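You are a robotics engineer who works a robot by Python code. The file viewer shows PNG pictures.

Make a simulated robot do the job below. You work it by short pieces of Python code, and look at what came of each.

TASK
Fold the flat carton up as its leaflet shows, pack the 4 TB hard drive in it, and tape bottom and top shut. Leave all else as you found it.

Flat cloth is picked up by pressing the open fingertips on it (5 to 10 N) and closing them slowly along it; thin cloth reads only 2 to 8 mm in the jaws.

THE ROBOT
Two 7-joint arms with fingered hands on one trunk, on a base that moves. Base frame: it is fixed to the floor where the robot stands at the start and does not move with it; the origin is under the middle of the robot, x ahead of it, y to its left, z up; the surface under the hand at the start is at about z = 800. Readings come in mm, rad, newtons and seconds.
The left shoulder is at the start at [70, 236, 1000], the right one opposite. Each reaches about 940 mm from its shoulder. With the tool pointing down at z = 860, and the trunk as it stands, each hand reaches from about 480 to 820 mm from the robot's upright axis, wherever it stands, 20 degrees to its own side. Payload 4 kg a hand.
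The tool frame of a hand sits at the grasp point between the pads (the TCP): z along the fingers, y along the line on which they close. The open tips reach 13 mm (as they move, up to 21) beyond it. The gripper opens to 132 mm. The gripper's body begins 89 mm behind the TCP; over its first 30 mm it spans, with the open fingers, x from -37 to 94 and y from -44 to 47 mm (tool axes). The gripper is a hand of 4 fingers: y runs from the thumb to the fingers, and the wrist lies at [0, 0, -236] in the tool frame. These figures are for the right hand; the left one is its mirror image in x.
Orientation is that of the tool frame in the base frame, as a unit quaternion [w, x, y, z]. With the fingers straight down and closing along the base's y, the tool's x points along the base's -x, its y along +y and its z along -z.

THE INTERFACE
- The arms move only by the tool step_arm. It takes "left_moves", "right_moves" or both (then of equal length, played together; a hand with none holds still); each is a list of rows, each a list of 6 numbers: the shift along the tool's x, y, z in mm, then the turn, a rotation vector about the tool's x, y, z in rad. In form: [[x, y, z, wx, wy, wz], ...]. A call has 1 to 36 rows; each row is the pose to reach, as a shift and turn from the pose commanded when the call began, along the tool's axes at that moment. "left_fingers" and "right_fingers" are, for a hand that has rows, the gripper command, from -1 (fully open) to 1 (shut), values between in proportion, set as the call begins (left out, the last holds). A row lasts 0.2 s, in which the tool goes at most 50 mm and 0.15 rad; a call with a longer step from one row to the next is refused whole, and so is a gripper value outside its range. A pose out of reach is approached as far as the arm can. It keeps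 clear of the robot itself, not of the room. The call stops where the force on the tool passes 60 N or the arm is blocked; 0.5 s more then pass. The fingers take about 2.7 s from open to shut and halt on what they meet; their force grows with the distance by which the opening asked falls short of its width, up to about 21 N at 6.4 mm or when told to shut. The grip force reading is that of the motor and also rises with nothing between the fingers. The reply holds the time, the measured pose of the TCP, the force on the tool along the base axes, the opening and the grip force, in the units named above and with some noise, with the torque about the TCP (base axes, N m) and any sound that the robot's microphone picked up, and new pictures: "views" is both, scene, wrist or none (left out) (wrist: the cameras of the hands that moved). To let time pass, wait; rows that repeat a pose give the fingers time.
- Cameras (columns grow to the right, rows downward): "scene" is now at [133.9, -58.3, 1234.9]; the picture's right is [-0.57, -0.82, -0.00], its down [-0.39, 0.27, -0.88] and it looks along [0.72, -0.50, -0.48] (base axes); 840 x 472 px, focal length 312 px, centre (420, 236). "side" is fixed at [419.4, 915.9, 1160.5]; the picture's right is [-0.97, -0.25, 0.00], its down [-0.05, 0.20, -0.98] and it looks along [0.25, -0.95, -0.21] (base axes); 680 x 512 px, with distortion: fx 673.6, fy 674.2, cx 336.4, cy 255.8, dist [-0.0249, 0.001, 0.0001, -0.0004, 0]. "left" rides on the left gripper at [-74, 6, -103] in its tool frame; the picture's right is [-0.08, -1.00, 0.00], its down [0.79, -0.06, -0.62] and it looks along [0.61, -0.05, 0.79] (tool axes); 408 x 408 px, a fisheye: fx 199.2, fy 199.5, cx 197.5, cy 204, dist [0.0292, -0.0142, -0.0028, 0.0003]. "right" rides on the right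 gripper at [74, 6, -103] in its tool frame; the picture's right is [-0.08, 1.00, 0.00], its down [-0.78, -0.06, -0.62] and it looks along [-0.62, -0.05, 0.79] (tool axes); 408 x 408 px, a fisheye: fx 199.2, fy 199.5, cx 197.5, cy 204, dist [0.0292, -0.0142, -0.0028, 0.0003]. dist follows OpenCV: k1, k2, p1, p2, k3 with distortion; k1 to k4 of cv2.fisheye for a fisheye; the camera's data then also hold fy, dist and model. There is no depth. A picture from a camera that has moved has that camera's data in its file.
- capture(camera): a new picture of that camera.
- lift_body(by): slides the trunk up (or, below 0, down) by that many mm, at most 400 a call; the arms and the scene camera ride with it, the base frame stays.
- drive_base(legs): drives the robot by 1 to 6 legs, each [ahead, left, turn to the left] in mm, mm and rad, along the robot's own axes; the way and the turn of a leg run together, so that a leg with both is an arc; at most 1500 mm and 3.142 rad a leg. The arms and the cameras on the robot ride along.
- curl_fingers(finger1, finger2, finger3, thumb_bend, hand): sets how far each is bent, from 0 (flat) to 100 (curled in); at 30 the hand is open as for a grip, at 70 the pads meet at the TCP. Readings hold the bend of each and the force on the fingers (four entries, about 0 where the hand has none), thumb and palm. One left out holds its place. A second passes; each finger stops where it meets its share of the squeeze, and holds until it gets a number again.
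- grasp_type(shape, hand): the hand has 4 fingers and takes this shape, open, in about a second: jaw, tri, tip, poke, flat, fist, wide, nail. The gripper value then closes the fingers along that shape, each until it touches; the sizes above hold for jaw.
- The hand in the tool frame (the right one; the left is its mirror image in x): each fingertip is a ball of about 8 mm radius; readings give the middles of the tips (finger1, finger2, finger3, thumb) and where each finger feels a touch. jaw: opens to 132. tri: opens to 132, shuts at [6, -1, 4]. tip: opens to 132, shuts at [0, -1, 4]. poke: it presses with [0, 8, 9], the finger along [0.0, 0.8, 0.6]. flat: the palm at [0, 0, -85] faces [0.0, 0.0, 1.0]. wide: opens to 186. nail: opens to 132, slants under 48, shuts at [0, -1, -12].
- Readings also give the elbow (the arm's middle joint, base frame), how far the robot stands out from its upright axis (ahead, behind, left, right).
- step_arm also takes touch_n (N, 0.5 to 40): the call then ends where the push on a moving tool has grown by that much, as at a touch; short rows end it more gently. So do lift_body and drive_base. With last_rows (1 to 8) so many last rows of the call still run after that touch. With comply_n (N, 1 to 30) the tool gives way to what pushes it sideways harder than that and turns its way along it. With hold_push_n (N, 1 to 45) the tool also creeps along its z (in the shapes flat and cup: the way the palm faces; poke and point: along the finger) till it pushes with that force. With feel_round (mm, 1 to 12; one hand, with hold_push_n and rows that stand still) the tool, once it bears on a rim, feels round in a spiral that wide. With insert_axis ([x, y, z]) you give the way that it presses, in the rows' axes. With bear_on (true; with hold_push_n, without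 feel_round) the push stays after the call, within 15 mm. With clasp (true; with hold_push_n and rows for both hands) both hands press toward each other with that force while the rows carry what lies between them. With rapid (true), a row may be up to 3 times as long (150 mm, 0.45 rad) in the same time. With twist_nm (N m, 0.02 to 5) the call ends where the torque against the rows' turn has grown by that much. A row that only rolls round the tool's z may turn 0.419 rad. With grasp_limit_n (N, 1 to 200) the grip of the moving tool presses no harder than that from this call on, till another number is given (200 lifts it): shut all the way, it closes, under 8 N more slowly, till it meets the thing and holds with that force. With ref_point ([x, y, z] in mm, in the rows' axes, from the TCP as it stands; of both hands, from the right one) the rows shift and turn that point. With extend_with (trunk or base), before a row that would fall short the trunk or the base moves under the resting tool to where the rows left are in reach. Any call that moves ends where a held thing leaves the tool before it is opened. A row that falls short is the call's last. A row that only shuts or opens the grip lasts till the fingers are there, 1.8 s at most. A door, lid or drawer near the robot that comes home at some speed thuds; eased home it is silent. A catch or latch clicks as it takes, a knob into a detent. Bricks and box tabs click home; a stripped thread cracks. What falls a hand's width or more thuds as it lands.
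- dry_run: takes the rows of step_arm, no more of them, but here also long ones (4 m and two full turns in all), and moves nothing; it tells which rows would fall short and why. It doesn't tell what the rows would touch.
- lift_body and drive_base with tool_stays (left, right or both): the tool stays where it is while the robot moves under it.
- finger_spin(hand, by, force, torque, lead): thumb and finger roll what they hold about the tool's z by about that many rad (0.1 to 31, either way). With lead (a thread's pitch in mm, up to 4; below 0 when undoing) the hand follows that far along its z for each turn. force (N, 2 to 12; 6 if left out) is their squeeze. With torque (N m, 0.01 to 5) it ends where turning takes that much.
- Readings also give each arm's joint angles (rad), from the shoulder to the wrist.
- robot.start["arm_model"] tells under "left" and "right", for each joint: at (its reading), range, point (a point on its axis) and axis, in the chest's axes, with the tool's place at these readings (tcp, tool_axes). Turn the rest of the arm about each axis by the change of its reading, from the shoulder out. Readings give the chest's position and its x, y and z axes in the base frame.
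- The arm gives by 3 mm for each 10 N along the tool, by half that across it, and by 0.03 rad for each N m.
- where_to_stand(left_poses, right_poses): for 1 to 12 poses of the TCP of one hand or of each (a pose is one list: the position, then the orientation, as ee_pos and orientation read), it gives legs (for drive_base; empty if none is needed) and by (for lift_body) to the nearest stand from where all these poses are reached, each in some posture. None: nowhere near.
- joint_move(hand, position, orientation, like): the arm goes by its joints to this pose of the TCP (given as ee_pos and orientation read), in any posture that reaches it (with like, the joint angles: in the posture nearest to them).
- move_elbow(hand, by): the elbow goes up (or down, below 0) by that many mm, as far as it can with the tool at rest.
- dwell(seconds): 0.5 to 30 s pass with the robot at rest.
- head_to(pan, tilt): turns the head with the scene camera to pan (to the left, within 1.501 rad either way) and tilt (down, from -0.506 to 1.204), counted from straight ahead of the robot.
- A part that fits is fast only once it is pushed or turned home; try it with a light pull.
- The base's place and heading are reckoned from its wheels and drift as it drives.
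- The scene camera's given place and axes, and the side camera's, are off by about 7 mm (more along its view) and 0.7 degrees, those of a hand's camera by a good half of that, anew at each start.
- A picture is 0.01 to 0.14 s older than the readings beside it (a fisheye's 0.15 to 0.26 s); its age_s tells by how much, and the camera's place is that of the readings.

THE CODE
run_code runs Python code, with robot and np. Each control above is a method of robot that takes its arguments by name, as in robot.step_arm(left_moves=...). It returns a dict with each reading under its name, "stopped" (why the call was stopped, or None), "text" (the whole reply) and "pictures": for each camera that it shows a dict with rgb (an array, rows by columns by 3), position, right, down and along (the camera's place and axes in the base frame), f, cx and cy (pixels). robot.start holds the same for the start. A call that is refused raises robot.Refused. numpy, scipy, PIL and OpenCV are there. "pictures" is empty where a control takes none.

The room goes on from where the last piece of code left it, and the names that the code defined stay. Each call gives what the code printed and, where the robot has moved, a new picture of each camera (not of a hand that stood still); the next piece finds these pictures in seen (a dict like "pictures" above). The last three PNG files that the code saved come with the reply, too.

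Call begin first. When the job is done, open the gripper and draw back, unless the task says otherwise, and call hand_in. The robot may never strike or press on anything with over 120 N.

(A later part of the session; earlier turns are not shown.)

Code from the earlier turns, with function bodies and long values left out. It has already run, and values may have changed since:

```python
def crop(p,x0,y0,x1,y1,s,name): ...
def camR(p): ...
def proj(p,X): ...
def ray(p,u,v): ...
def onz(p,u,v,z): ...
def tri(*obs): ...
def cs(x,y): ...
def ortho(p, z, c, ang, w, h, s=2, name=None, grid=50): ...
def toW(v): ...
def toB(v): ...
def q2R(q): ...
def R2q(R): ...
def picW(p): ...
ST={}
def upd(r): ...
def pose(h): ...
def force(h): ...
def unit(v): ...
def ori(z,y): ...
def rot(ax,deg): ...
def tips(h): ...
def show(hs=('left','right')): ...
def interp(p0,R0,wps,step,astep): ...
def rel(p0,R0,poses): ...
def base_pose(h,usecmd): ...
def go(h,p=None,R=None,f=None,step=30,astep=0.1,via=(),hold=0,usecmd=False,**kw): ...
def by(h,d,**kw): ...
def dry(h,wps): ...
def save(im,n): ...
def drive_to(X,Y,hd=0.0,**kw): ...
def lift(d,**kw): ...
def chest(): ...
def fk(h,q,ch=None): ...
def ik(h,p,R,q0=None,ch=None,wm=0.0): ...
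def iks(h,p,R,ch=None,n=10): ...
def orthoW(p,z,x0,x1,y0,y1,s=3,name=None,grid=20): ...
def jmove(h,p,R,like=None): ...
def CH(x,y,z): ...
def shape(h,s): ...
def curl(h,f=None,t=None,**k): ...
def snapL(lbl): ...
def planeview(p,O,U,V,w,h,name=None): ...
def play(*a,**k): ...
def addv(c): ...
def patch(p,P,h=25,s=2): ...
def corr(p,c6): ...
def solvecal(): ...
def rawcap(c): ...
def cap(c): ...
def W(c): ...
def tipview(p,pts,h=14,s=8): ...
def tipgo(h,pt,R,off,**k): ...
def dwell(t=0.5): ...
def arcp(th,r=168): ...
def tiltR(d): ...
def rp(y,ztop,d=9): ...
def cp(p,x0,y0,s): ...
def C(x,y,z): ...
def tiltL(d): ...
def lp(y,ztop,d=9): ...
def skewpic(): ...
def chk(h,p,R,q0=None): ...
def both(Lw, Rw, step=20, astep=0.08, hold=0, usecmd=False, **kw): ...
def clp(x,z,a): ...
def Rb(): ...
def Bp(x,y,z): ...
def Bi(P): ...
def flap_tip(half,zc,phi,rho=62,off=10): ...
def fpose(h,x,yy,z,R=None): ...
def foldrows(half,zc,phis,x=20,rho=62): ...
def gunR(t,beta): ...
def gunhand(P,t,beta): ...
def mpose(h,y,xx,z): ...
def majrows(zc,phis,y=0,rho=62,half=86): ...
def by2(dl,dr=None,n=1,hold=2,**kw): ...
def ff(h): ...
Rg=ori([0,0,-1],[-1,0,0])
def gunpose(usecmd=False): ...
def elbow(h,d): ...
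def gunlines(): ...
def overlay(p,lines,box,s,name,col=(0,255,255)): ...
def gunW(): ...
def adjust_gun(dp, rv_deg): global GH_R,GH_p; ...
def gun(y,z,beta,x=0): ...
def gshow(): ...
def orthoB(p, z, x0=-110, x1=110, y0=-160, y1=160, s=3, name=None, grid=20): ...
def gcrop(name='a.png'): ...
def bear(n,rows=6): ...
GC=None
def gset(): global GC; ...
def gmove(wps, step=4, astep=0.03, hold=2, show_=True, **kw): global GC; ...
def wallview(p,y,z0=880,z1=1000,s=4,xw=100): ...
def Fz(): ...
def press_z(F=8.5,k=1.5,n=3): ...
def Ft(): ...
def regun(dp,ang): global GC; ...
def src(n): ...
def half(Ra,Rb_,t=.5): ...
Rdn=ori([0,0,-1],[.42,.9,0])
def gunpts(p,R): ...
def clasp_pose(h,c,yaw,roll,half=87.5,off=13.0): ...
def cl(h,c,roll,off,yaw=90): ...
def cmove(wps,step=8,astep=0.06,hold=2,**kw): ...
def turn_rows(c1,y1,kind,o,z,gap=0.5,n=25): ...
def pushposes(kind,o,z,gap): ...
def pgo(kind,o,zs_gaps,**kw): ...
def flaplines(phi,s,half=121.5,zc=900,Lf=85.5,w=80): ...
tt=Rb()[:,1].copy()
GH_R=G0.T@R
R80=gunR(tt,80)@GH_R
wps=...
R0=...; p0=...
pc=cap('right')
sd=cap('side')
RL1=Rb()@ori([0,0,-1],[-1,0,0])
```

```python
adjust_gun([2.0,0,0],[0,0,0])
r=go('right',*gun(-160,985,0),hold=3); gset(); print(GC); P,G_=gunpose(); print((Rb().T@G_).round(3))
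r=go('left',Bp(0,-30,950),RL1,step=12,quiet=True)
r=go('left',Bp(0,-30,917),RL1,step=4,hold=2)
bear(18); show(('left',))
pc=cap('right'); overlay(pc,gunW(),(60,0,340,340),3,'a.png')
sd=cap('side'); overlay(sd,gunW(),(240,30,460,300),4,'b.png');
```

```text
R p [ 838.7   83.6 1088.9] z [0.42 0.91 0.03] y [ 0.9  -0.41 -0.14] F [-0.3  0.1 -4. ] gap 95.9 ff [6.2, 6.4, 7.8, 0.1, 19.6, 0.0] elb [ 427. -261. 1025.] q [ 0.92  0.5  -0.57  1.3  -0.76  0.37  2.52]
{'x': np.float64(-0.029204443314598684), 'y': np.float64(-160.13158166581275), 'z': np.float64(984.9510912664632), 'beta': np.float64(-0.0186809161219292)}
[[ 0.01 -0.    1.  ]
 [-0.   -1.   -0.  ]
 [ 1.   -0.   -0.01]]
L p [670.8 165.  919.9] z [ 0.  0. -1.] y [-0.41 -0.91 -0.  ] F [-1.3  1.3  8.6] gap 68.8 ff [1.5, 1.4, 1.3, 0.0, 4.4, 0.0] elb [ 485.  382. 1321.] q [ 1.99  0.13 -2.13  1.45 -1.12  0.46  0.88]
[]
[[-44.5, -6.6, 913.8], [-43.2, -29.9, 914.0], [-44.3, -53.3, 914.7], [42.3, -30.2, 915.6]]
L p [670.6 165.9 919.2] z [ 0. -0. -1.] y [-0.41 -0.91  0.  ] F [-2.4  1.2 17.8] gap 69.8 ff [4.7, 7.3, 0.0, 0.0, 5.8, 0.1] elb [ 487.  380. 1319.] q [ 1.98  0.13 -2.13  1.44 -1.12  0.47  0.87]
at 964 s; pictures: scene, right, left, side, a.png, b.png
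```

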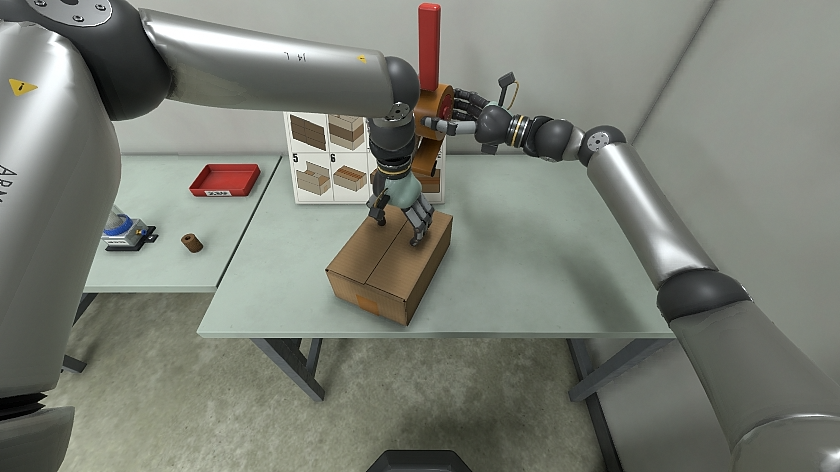

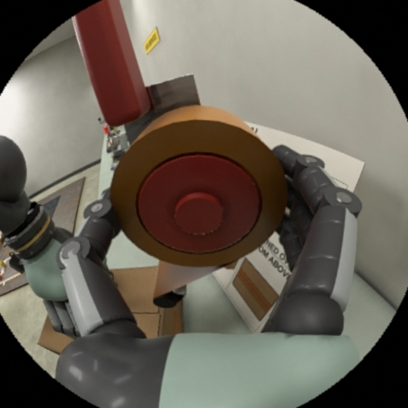

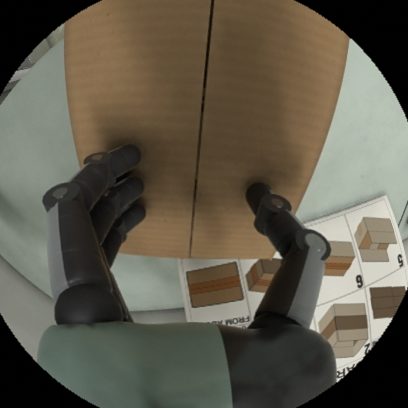

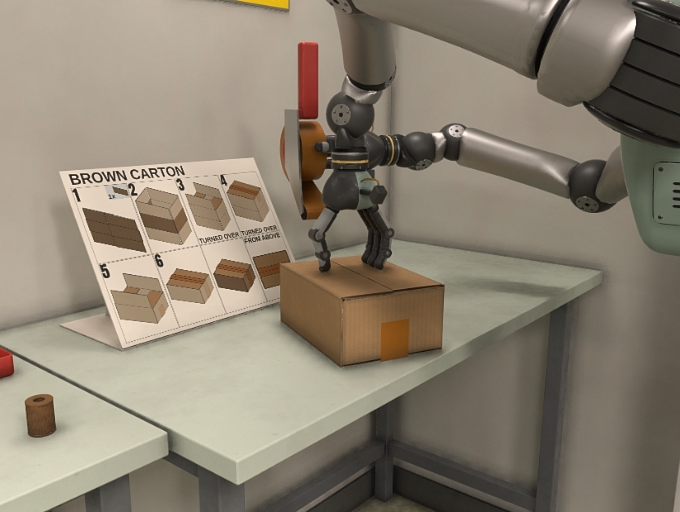

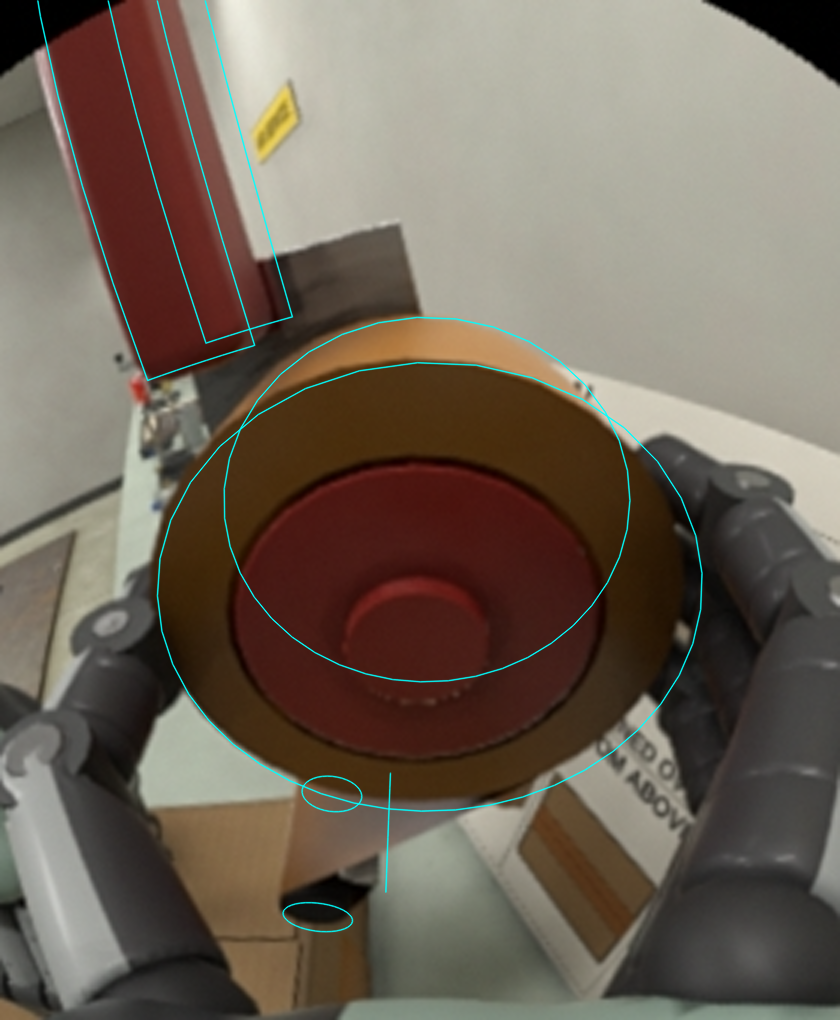

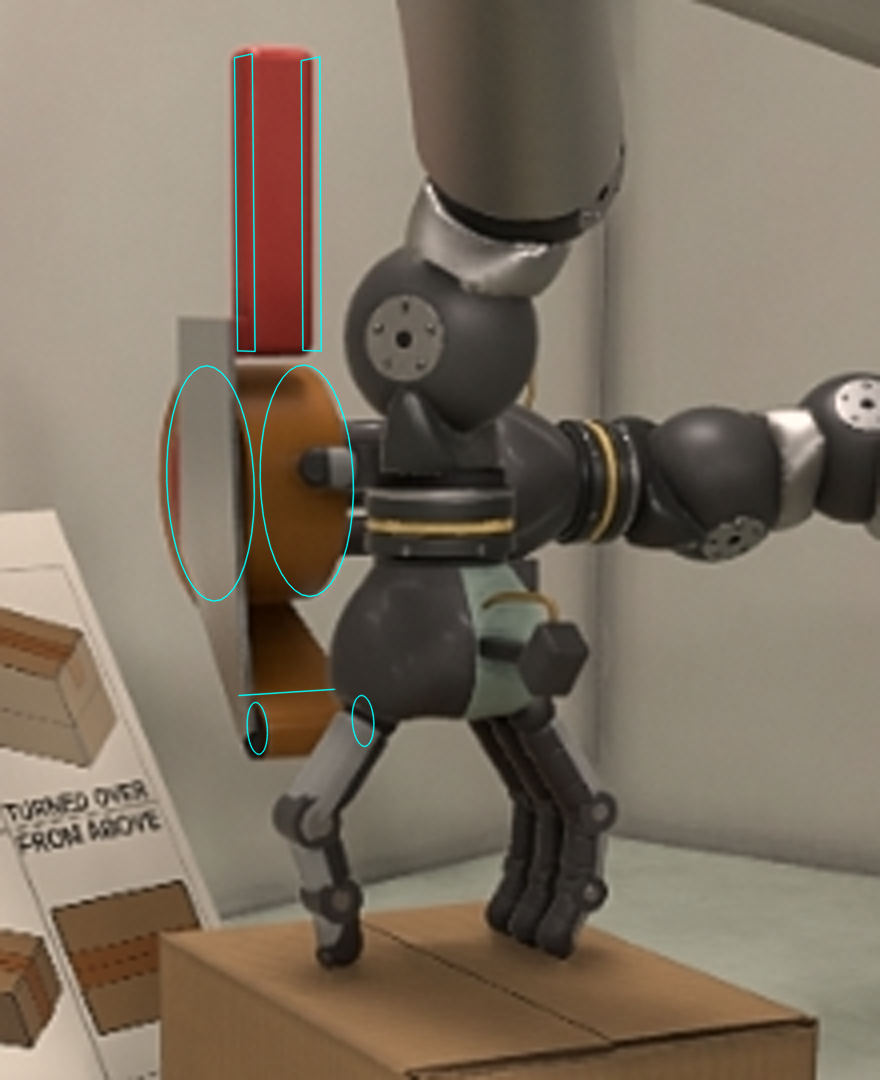

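```python
regun([0,0,1.3],0)
gmove([dict(x=0,y=-147,z=940,beta=0),dict(z=865)],step=10)
gmove([dict(y=-138)],step=2)
for i in range(8):
    f=-Ft() if Ft()<0 else Ft()
    if f>6.3: break
    gmove([dict(y=GC['y']+np.clip((7.2-f)/0.9,1,4))],step=1.5,hold=3)
print(GC,Ft()); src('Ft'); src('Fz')
gcrop('a.png')
```

```text
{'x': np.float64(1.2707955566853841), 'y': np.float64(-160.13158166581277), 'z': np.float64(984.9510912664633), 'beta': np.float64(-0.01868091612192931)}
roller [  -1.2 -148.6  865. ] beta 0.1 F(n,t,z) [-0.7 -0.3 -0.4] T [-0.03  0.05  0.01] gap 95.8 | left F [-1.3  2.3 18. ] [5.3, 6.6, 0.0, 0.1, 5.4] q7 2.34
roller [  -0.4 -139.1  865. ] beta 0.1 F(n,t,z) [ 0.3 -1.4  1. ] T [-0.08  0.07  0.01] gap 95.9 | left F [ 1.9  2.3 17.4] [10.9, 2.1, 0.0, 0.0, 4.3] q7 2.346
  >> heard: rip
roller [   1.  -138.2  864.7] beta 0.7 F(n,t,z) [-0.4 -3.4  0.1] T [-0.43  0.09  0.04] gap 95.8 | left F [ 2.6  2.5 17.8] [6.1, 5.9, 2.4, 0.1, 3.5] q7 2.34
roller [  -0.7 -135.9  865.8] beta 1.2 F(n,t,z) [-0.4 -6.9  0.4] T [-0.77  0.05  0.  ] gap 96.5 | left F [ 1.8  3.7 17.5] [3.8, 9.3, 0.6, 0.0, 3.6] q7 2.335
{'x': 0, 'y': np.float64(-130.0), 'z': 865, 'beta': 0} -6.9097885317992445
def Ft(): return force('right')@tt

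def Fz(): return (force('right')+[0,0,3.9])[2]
at 973 s; pictures: scene, right, side, a.png
```

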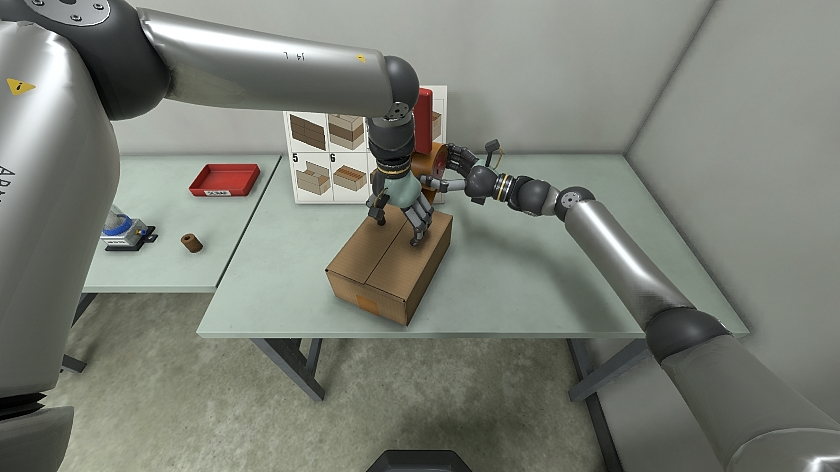

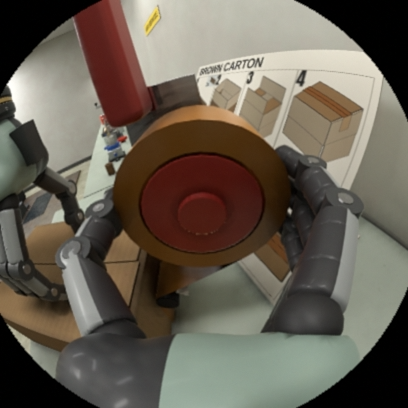

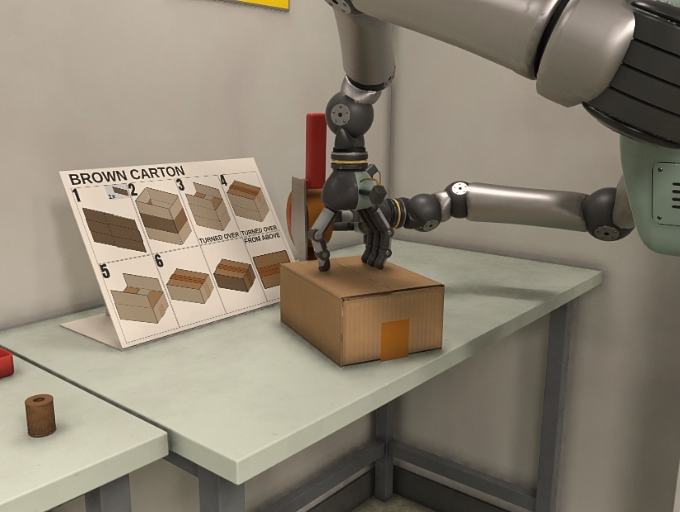

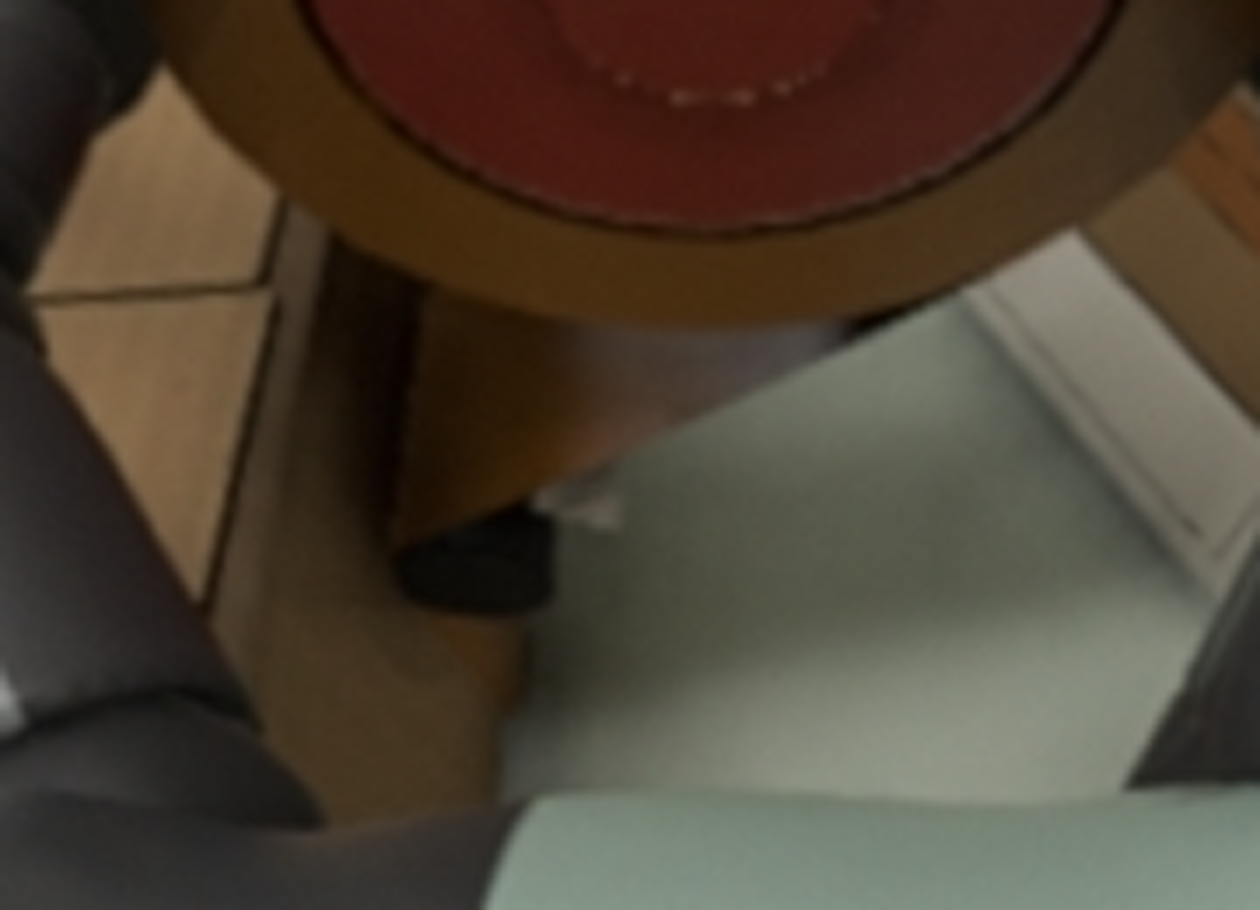

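```python
for z in (877,889,900):
    r=gmove([dict(z=z)],step=3)
    if r['stopped']: break
    f=-Ft()
    if f<5.8 or f>9: gmove([dict(y=GC['y']+np.clip((7.2-f)/0.9,-3,3))],step=1.5,hold=3)
y0=GC['y']; print(GC)
if not r['stopped']:
    cy,cz=-121.5,903.5; r0=cy-y0
    for a in (0,22,45,68,90):
        rr=r0+(7.0-r0)*a/90
        r=gmove([dict(y=cy-rr*np.cos(np.radians(a)),z=cz+rr*np.sin(np.radians(a)))],step=1.5)
        if r['stopped'] or np.hypot(Ft(),Fz())>14: break
print(GC); gcrop('a.png')
```

```text
>> heard: rip
roller [  -0.6 -135.4  875.9] beta 1.4 F(n,t,z) [-0.3 -7.5 -1.3] T [-0.82  0.04 -0.01] gap 96.6 | left F [-0.5  4.8 17.8] [4.0, 8.3, 0.5, 0.0, 5.0] q7 2.353
roller [  -1.  -135.6  888.8] beta 1.4 F(n,t,z) [-0.7 -6.9 -1.3] T [-0.75 -0.    0.02] gap 96.6 | left F [ 0.2  2.6 17.4] [9.8, 2.6, 0.5, 0.1, 4.8] q7 2.391
  >> heard: rip
roller [  -1.3 -135.5  899.5] beta 1.4 F(n,t,z) [-0.1 -6.4 -0.6] T [-0.74  0.08 -0.01] gap 96.6 | left F [-0.8  2.5 18.3] [8.6, 4.3, 0.0, 0.0, 4.5] q7 2.407
{'x': 0, 'y': np.float64(-130.0), 'z': 900, 'beta': 0}
roller [  -1.9 -136.4  902.7] beta 1.5 F(n,t,z) [ 0.4 -6.4 -0.1] T [-0.73  0.02  0.  ] gap 96.6 | left F [-0.4  2.6 17.9] [8.8, 4.4, 0.1, 0.0, 4.4] q7 2.414
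roller [  -0.6 -136.6  906.2] beta 1.5 F(n,t,z) [ 0.1 -8.1  0.4] T [-0.79  0.03  0.02] gap 96.7 | left F [ 0.8  3.  16.8] [7.2, 4.8, 2.4, 0.0, 3.4] q7 2.419
  >> heard: rip
roller [   0.4 -131.7  913.7] beta 0.6 F(n,t,z) [-0.6 -3.8  6. ] T [-0.17  0.08  0.  ] gap 96.7 | left F [-0.5  2.2 17.1] [2.4, 5.1, 3.8, 0.0, 5.3] q7 2.44
roller [   0.5 -130.8  914. ] beta 1.0 F(n,t,z) [ 0.1 -6.7  6.1] T [-0.49  0.05 -0.01] gap 96.7 | left F [ 0.1  3.6 18.1] [7.7, 3.1, 1.9, 0.1, 5.2] q7 2.438
roller [  -0.1 -129.   914.9] beta 1.4 F(n,t,z) [ 0.4 -9.3  7. ] T [-0.67  0.03  0.02] gap 96.8 | left F [-0.2  3.6 18.7] [7.8, 2.0, 2.2, 0.0, 5.8] q7 2.435
{'x': 0, 'y': np.float64(-121.5), 'z': np.float64(910.5), 'beta': 0}
at 984 s; pictures: scene, right, side, a.png
```

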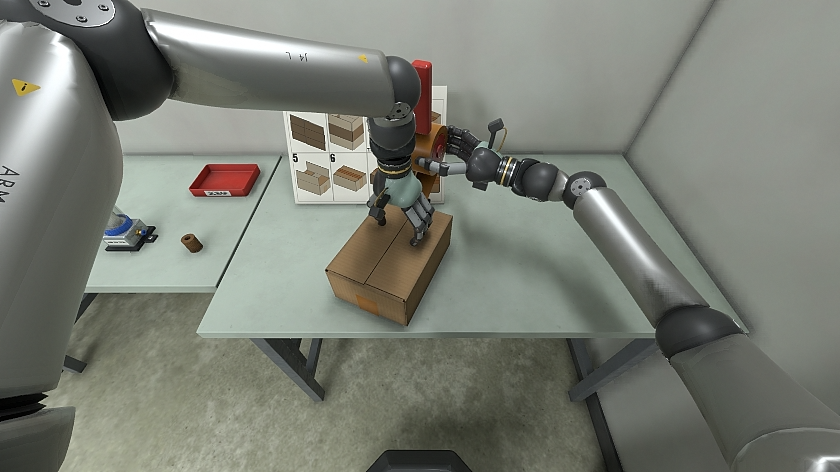

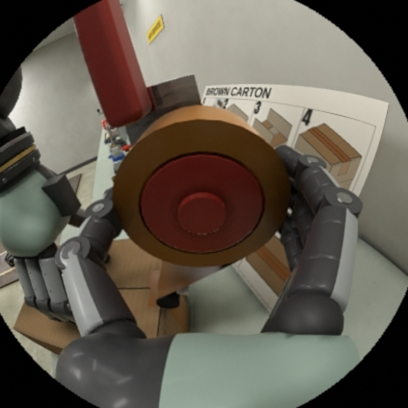

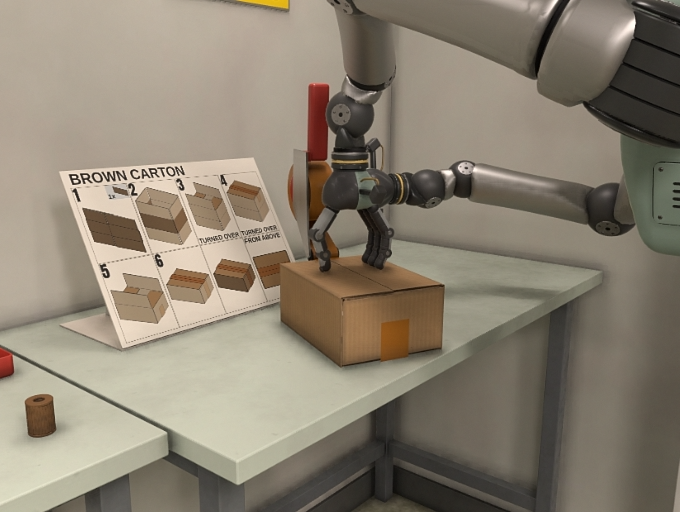

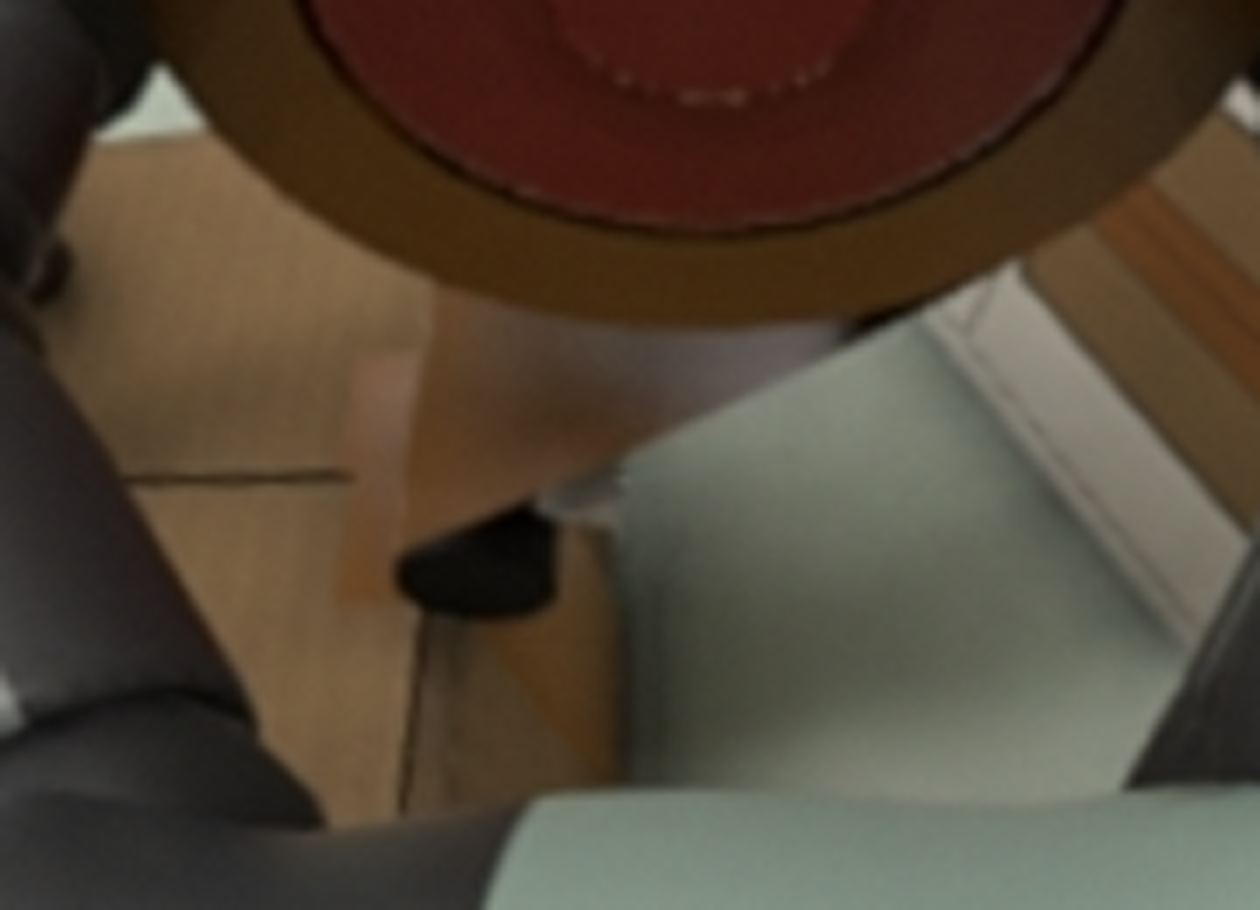

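```python
gmove([dict(z=913.5,y=-122)],step=1.5)
gmove([dict(y=-118)],step=1.5)
gmove([dict(y=-115)],step=1.5)
press_z()
print(GC)
pc=cap('right'); gcrop('a.png')
```

```text
roller [  -0.5 -128.8  915.3] beta 1.4 F(n,t,z) [ 0.8 -7.8  4.1] T [-0.71  0.02  0.02] gap 96.9 | left F [ 0.5  4.7 17.3] [5.3, 1.9, 6.3, 0.0, 4.2] q7 2.436
roller [   0.6 -117.2  919.9] beta -0.4 F(n,t,z) [-0.5 -1.4  8.1] T [0.36 0.01 0.  ] gap 96.1 | left F [ 0.6 -0.  19.1] [5.9, 7.7, 0.9, 0.0, 4.3] q7 2.47
roller [   1.  -114.8  919. ] beta -0.3 F(n,t,z) [-0.4 -0.3  6.3] T [ 0.33  0.03 -0.02] gap 96.2 | left F [ 0.4 -0.2 17.7] [5.5, 5.2, 1.5, 0.0, 6.7] q7 2.475
roller [   1.2 -114.   918.8] beta -0.5 F(n,t,z) [-0.8 -0.6  9.6] T [ 0.42  0.01 -0.02] gap 96.1 | left F [ 0.9 -0.2 18.3] [5.8, 1.8, 6.4, 0.1, 4.3] q7 2.475
{'x': 0, 'y': -115, 'z': np.float64(912.0333333333333), 'beta': 0}
at 989 s; pictures: scene, right, side, a.png
```

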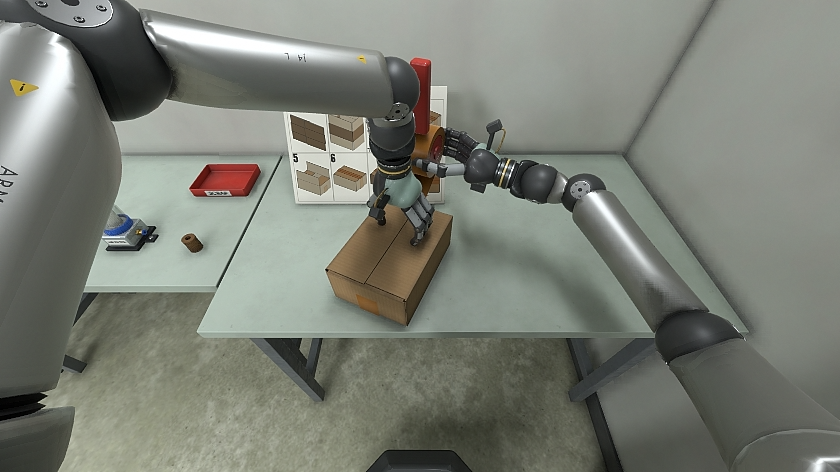

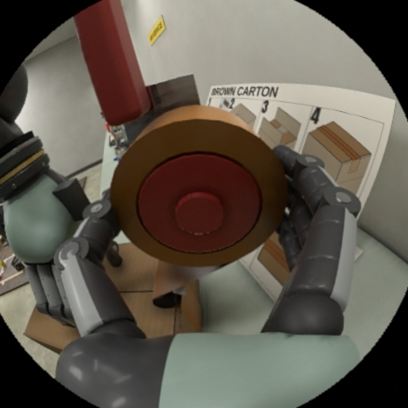

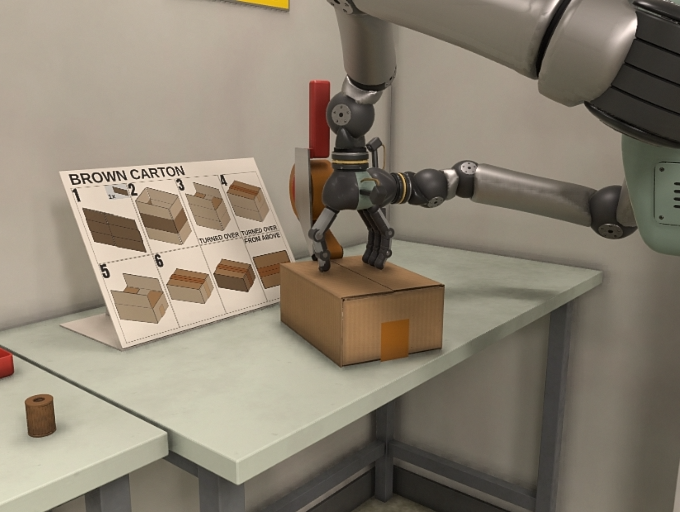

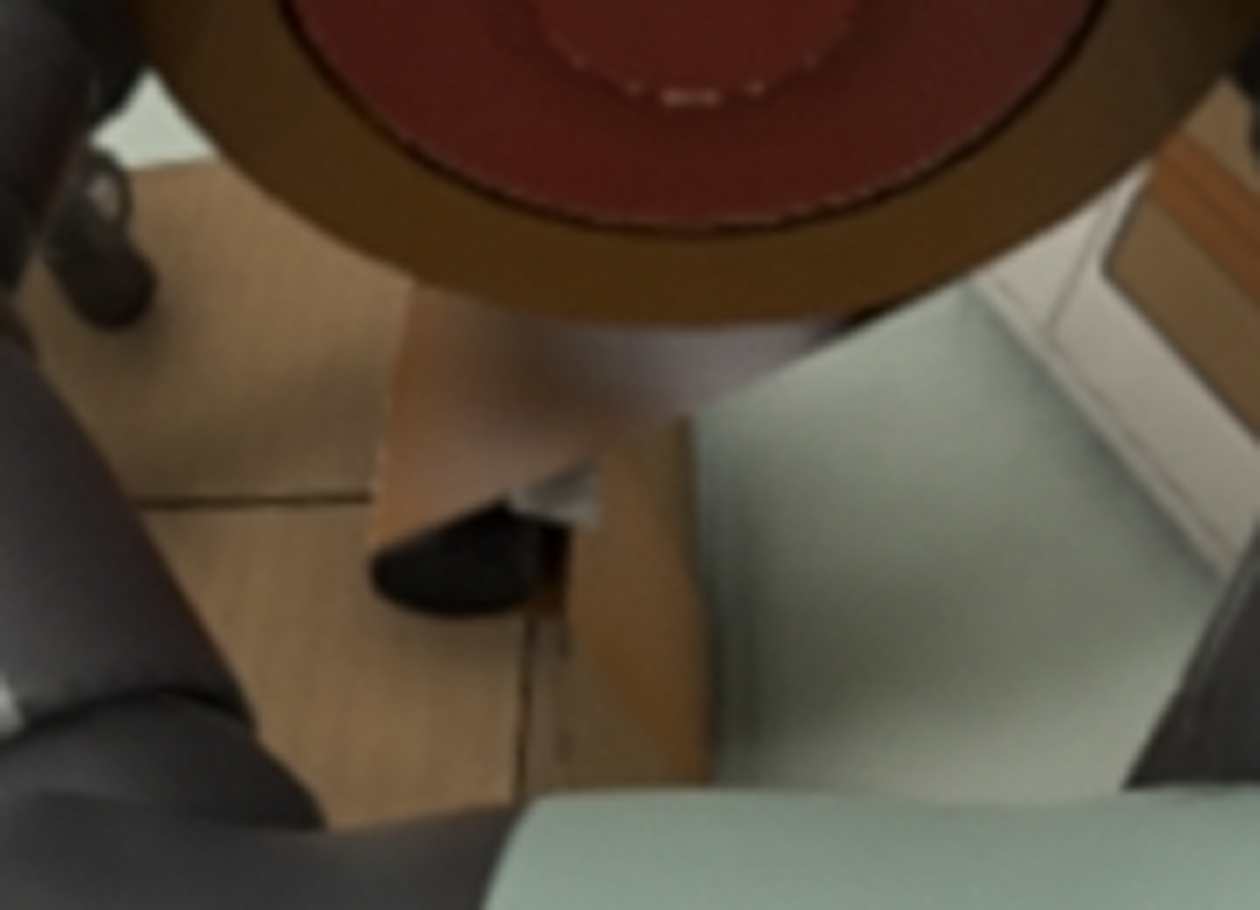

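```python
def left_to(y,n=16):
    for i in range(3):
        p,R=pose('left'); b=Bi(p)
        r=go('left',Bp(0,b[1],930),RL1,step=3,quiet=True)
        if not r['stopped']: break
        gset(); press_z()
    r=go('left',Bp(0,y,932),RL1,step=12,quiet=True)
    r=go('left',Bp(0,y,917),RL1,step=3,hold=1,quiet=True)
    bear(n); gshow()
left_to(70)
print(GC)
sd=cap('side'); crop(sd,260,200,470,375,5,'b.png')
```

```text
[]
[[-43.2, 92.7, 913.6], [-43.3, 69.6, 914.6], [-42.2, 47.0, 914.6], [45.1, 69.8, 915.6]]
roller [   0.5 -112.6  919.6] beta -0.7 F(n,t,z) [ 0.  -1.5  9.7] T [ 0.45 -0.    0.01] gap 95.5 | left F [ 1.1  1.7 17.9] [3.8, 2.4, 5.2, 0.1, 6.0] q7 2.477
{'x': 0, 'y': -115, 'z': np.float64(912.0333333333333), 'beta': 0}
at 996 s; pictures: scene, left, side, b.png
```

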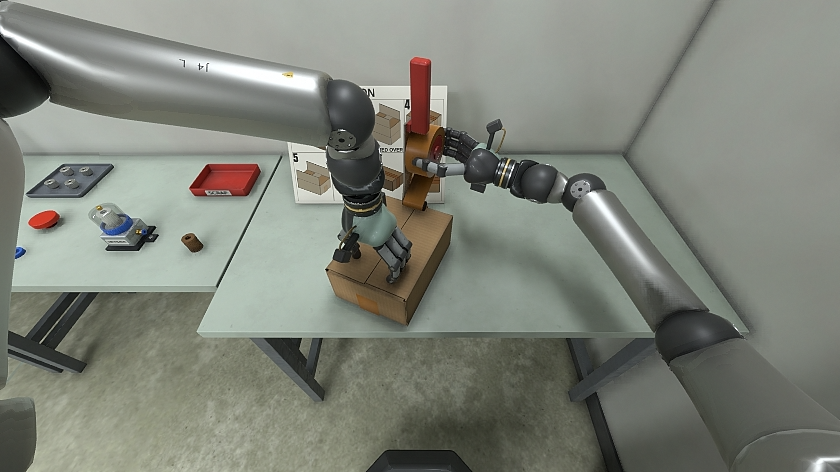

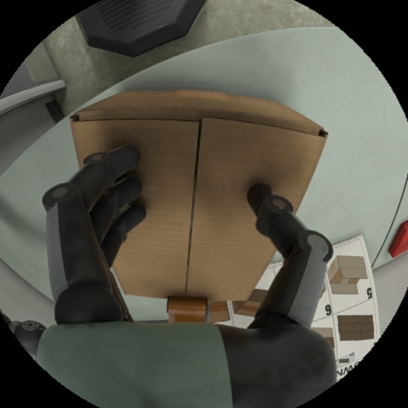

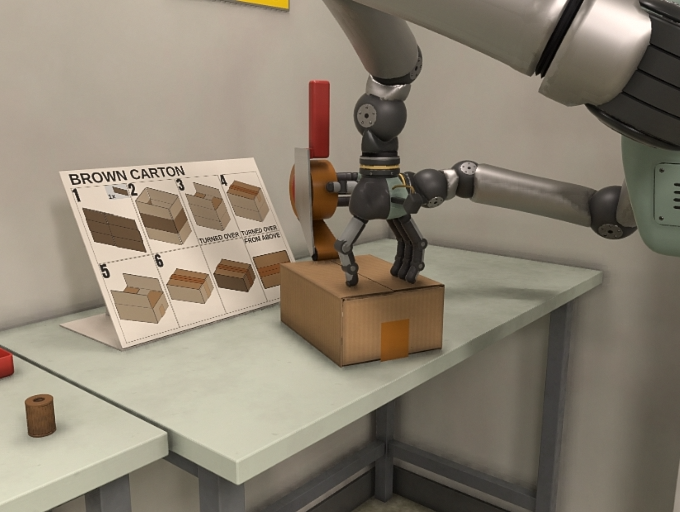

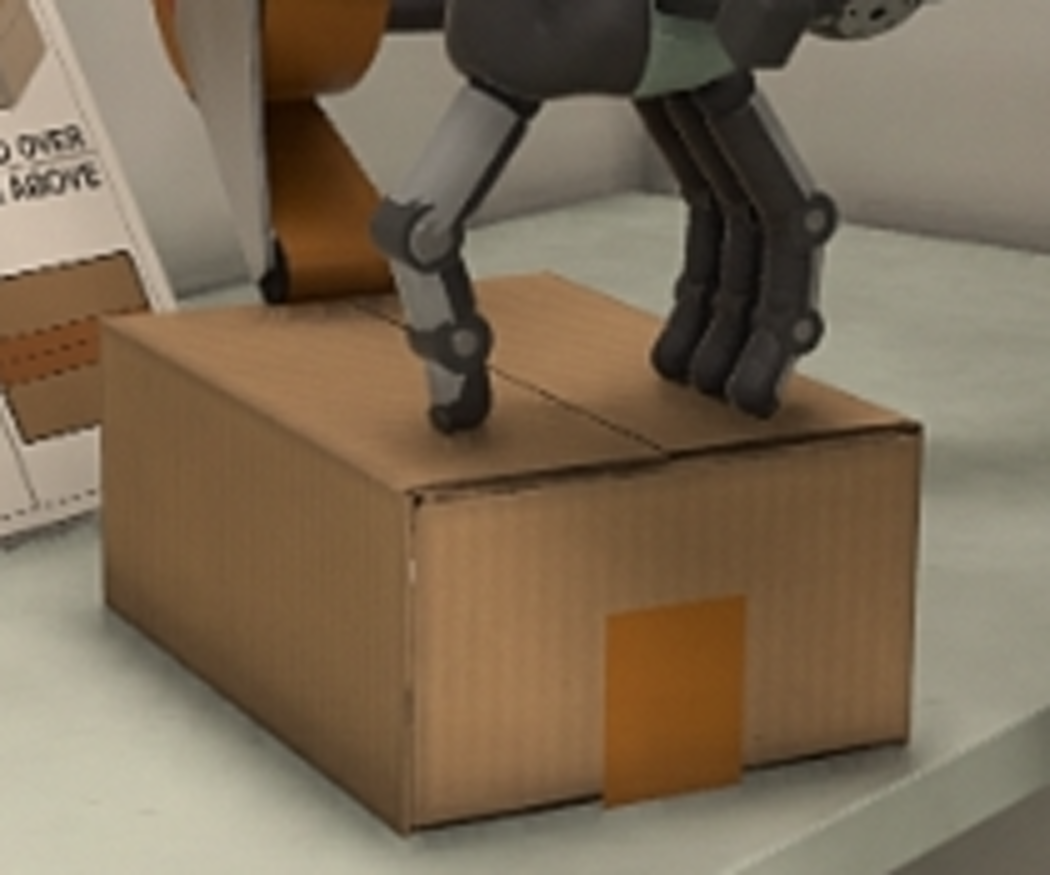

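```python
for y in (-95,-75,-55,-38,-22):
    r=gmove([dict(y=y)],step=4)
    if r['stopped']: break
    press_z(8.8)
    if abs(Ft())>6: break
gcrop('a.png')
```

```text
>> heard: rip
roller [  2.4 -95.8 918.6] beta -0.6 F(n,t,z) [-0.4 -0.7  9.4] T [0.43 0.   0.01] gap 95.5 | left F [ 1.2  1.1 16.2] [5.0, 2.7, 2.7, 0.1, 5.7] q7 2.492
  >> heard: rip
roller [  1.5 -72.5 920. ] beta -0.5 F(n,t,z) [-0.3 -1.2  7.2] T [ 0.41 -0.02 -0.02] gap 95.5 | left F [ 0.6  1.  16.4] [5.5, 2.3, 1.1, 0.0, 7.2] q7 2.505
  >> heard: rip
roller [  1.3 -54.9 919.2] beta -0.6 F(n,t,z) [ 0.9 -1.4  8.5] T [ 0.42 -0.02 -0.03] gap 95.5 | left F [ 0.1  1.2 15.9] [0.0, 9.4, 0.0, 0.1, 6.2] q7 2.515
  >> heard: rip
roller [  0.8 -36.8 918.5] beta -0.6 F(n,t,z) [-0.4 -1.8  9.8] T [0.4  0.02 0.04] gap 95.5 | left F [ 1.   1.1 15.3] [4.7, 5.4, 0.1, 0.0, 6.0] q7 2.529
  >> heard: rip
roller [  1.8 -22.4 918.9] beta -0.6 F(n,t,z) [ 0.8 -1.4  8.2] T [0.37 0.01 0.01] gap 95.5 | left F [ 0.4  0.2 17.2] [3.1, 4.6, 1.1, 0.0, 7.5] q7 2.534
at 1004 s; pictures: scene, right, side, a.png
```

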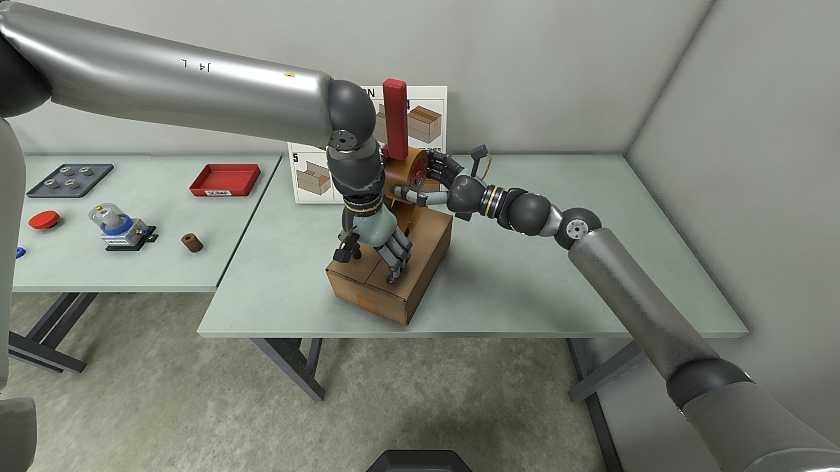

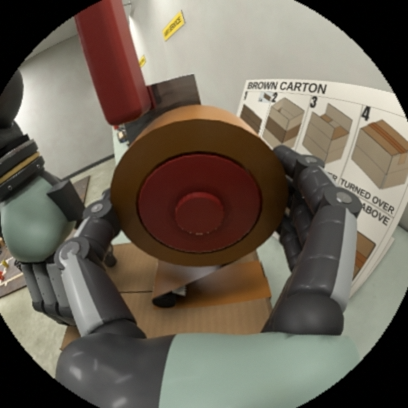

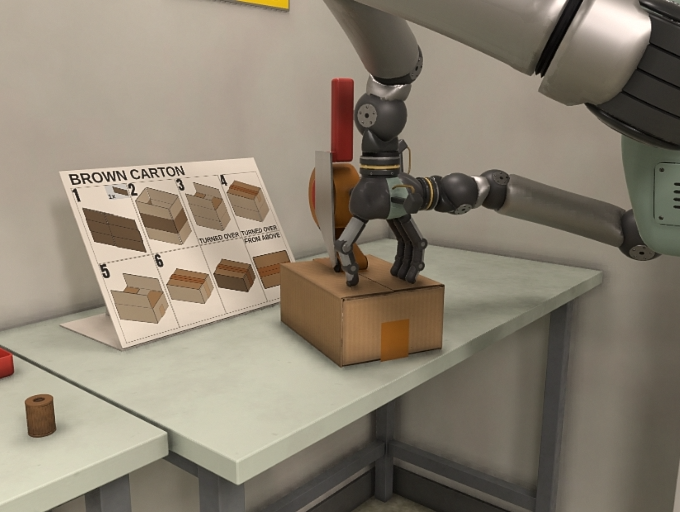

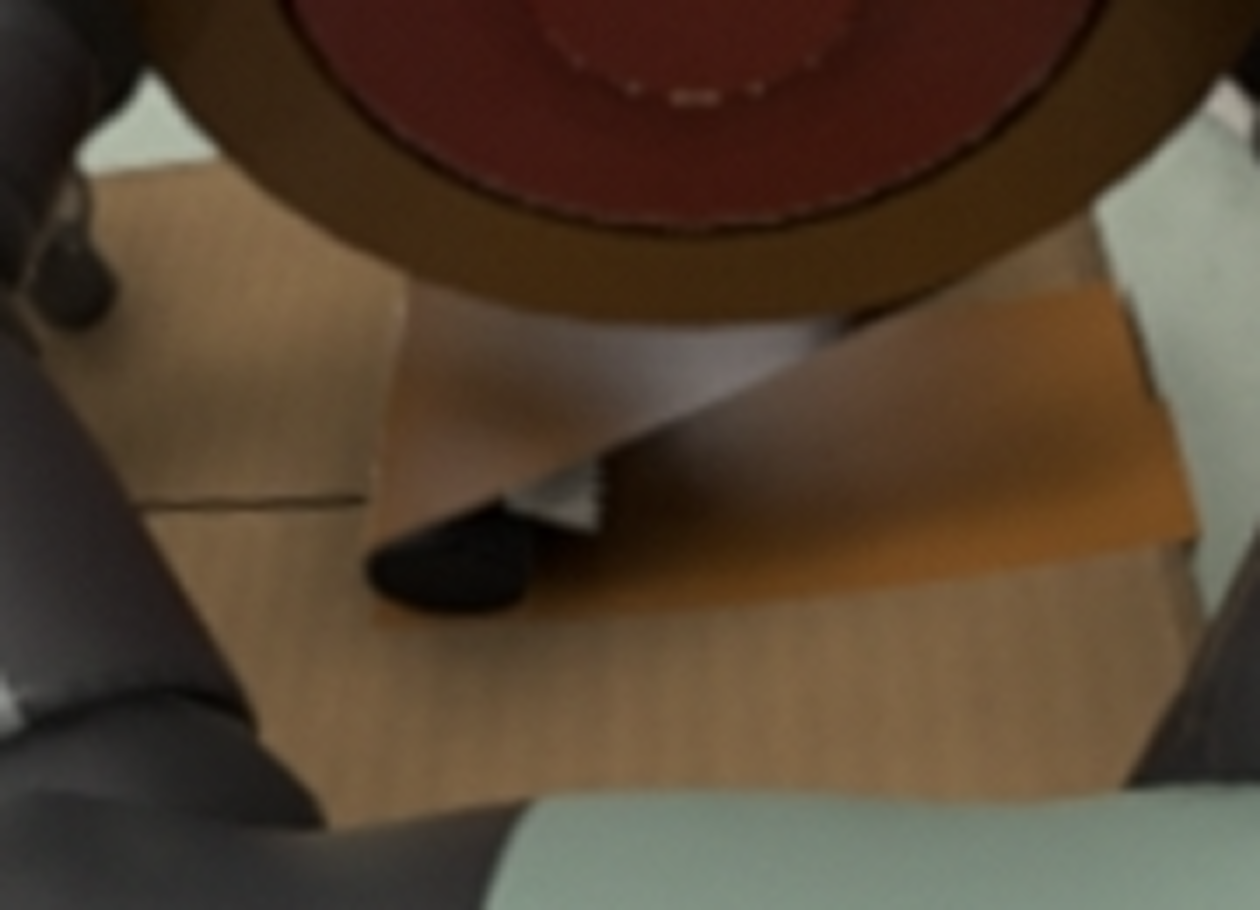

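```python
for i in range(3):
    r=go('left',Bp(0,72,935),RL1,step=3,quiet=True)
    if not r['stopped']: break
    gset(); press_z(8.8)
r=go('left',[640,440,1020],RL1,via=[(Bp(30,85,960),RL1)],step=20)
gshow(); press_z(8.8)
ok=True
for y,b in ((-8,5),(6,12),(20,20),(34,28),(48,36)):
    r=gmove([dict(y=y,beta=b)],step=4)
    if r['stopped']: ok=False; break
    press_z(8.8)
show(('right',))
```

```text
L p [ 637.7  440.  1021.9] z [ 0.    0.01 -1.  ] y [-0.42 -0.91 -0.01] F [-0.8  0.3  0.5] gap 70.9 ff [0.0, 0.1, 0.0, 0.0, 0.0, 0.0] elb [ 376.  572. 1371.] q [ 2.32  0.72 -2.29  1.68 -1.34  0.51  0.39]
roller [  2.2 -22.2 919.2] beta -1.0 F(n,t,z) [-0.3 -1.1 10. ] T [0.51 0.03 0.01] gap 95.5 | left F [-0.1  0.8  0.5] [0.0, 0.1, 0.0, 0.0, 0.0] q7 2.536
roller [  2.2  -7.7 917.6] beta 4.4 F(n,t,z) [-0.3 -1.1 11.4] T [ 0.43 -0.04  0.01] gap 95.6 | left F [-0.3  0.8  1.1] [0.1, 0.0, 0.1, 0.1, 0.0] q7 2.466
roller [  2.2  -7.7 917.6] beta 4.5 F(n,t,z) [ 0.3 -0.8  9.5] T [ 0.39 -0.02  0.03] gap 95.6 | left F [-0.4  0.   0. ] [0.0, 0.1, 0.1, 0.0, 0.0] q7 2.468
  >> heard: rip
roller [  1.9   6.8 919.6] beta 11.4 F(n,t,z) [-0.  -1.7  8.4] T [ 0.15 -0.02 -0.02] gap 95.6 | left F [ 0.2  0.8 -0.7] [0.1, 0.0, 0.1, 0.0, 0.1] q7 2.365
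  >> heard: rip
roller [  2.2  19.6 919.8] beta 19.9 F(n,t,z) [ 0.3 -1.   8.9] T [-0.02 -0.04  0.  ] gap 95.7 | left F [ 0.2 -0.4  0.8] [0.0, 0.0, 0.0, 0.1, 0.1] q7 2.227
roller [  3.2  32.8 920.3] beta 28.5 F(n,t,z) [ 0.1 -0.8 10.6] T [-0.15 -0.03  0.02] gap 95.7 | left F [0.8 0.8 0.1] [0.0, 0.1, 0.1, 0.0, 0.0] q7 2.082
  >> heard: rip
roller [  2.2  46.5 919.4] beta 36.5 F(n,t,z) [ 0.  -1.5  8.2] T [-0.31 -0.04 -0.07] gap 95.6 | left F [-0.3 -0.   0.5] [0.0, 0.0, 0.0, 0.0, 0.0] q7 1.925
R p [ 583.9  198.9 1036.8] z [0.4  0.92 0.04] y [ 0.8  -0.37  0.48] F [ 1.4 -0.6  4.3] gap 95.6 ff [9.0, 7.6, 8.0, 0.1, 19.3, 0.0] elb [ 292. -296.  933.] q [ 0.38  0.62 -0.68  2.19 -0.4  -0.1   1.93]
at 1019 s; pictures: scene, right, left, side
```

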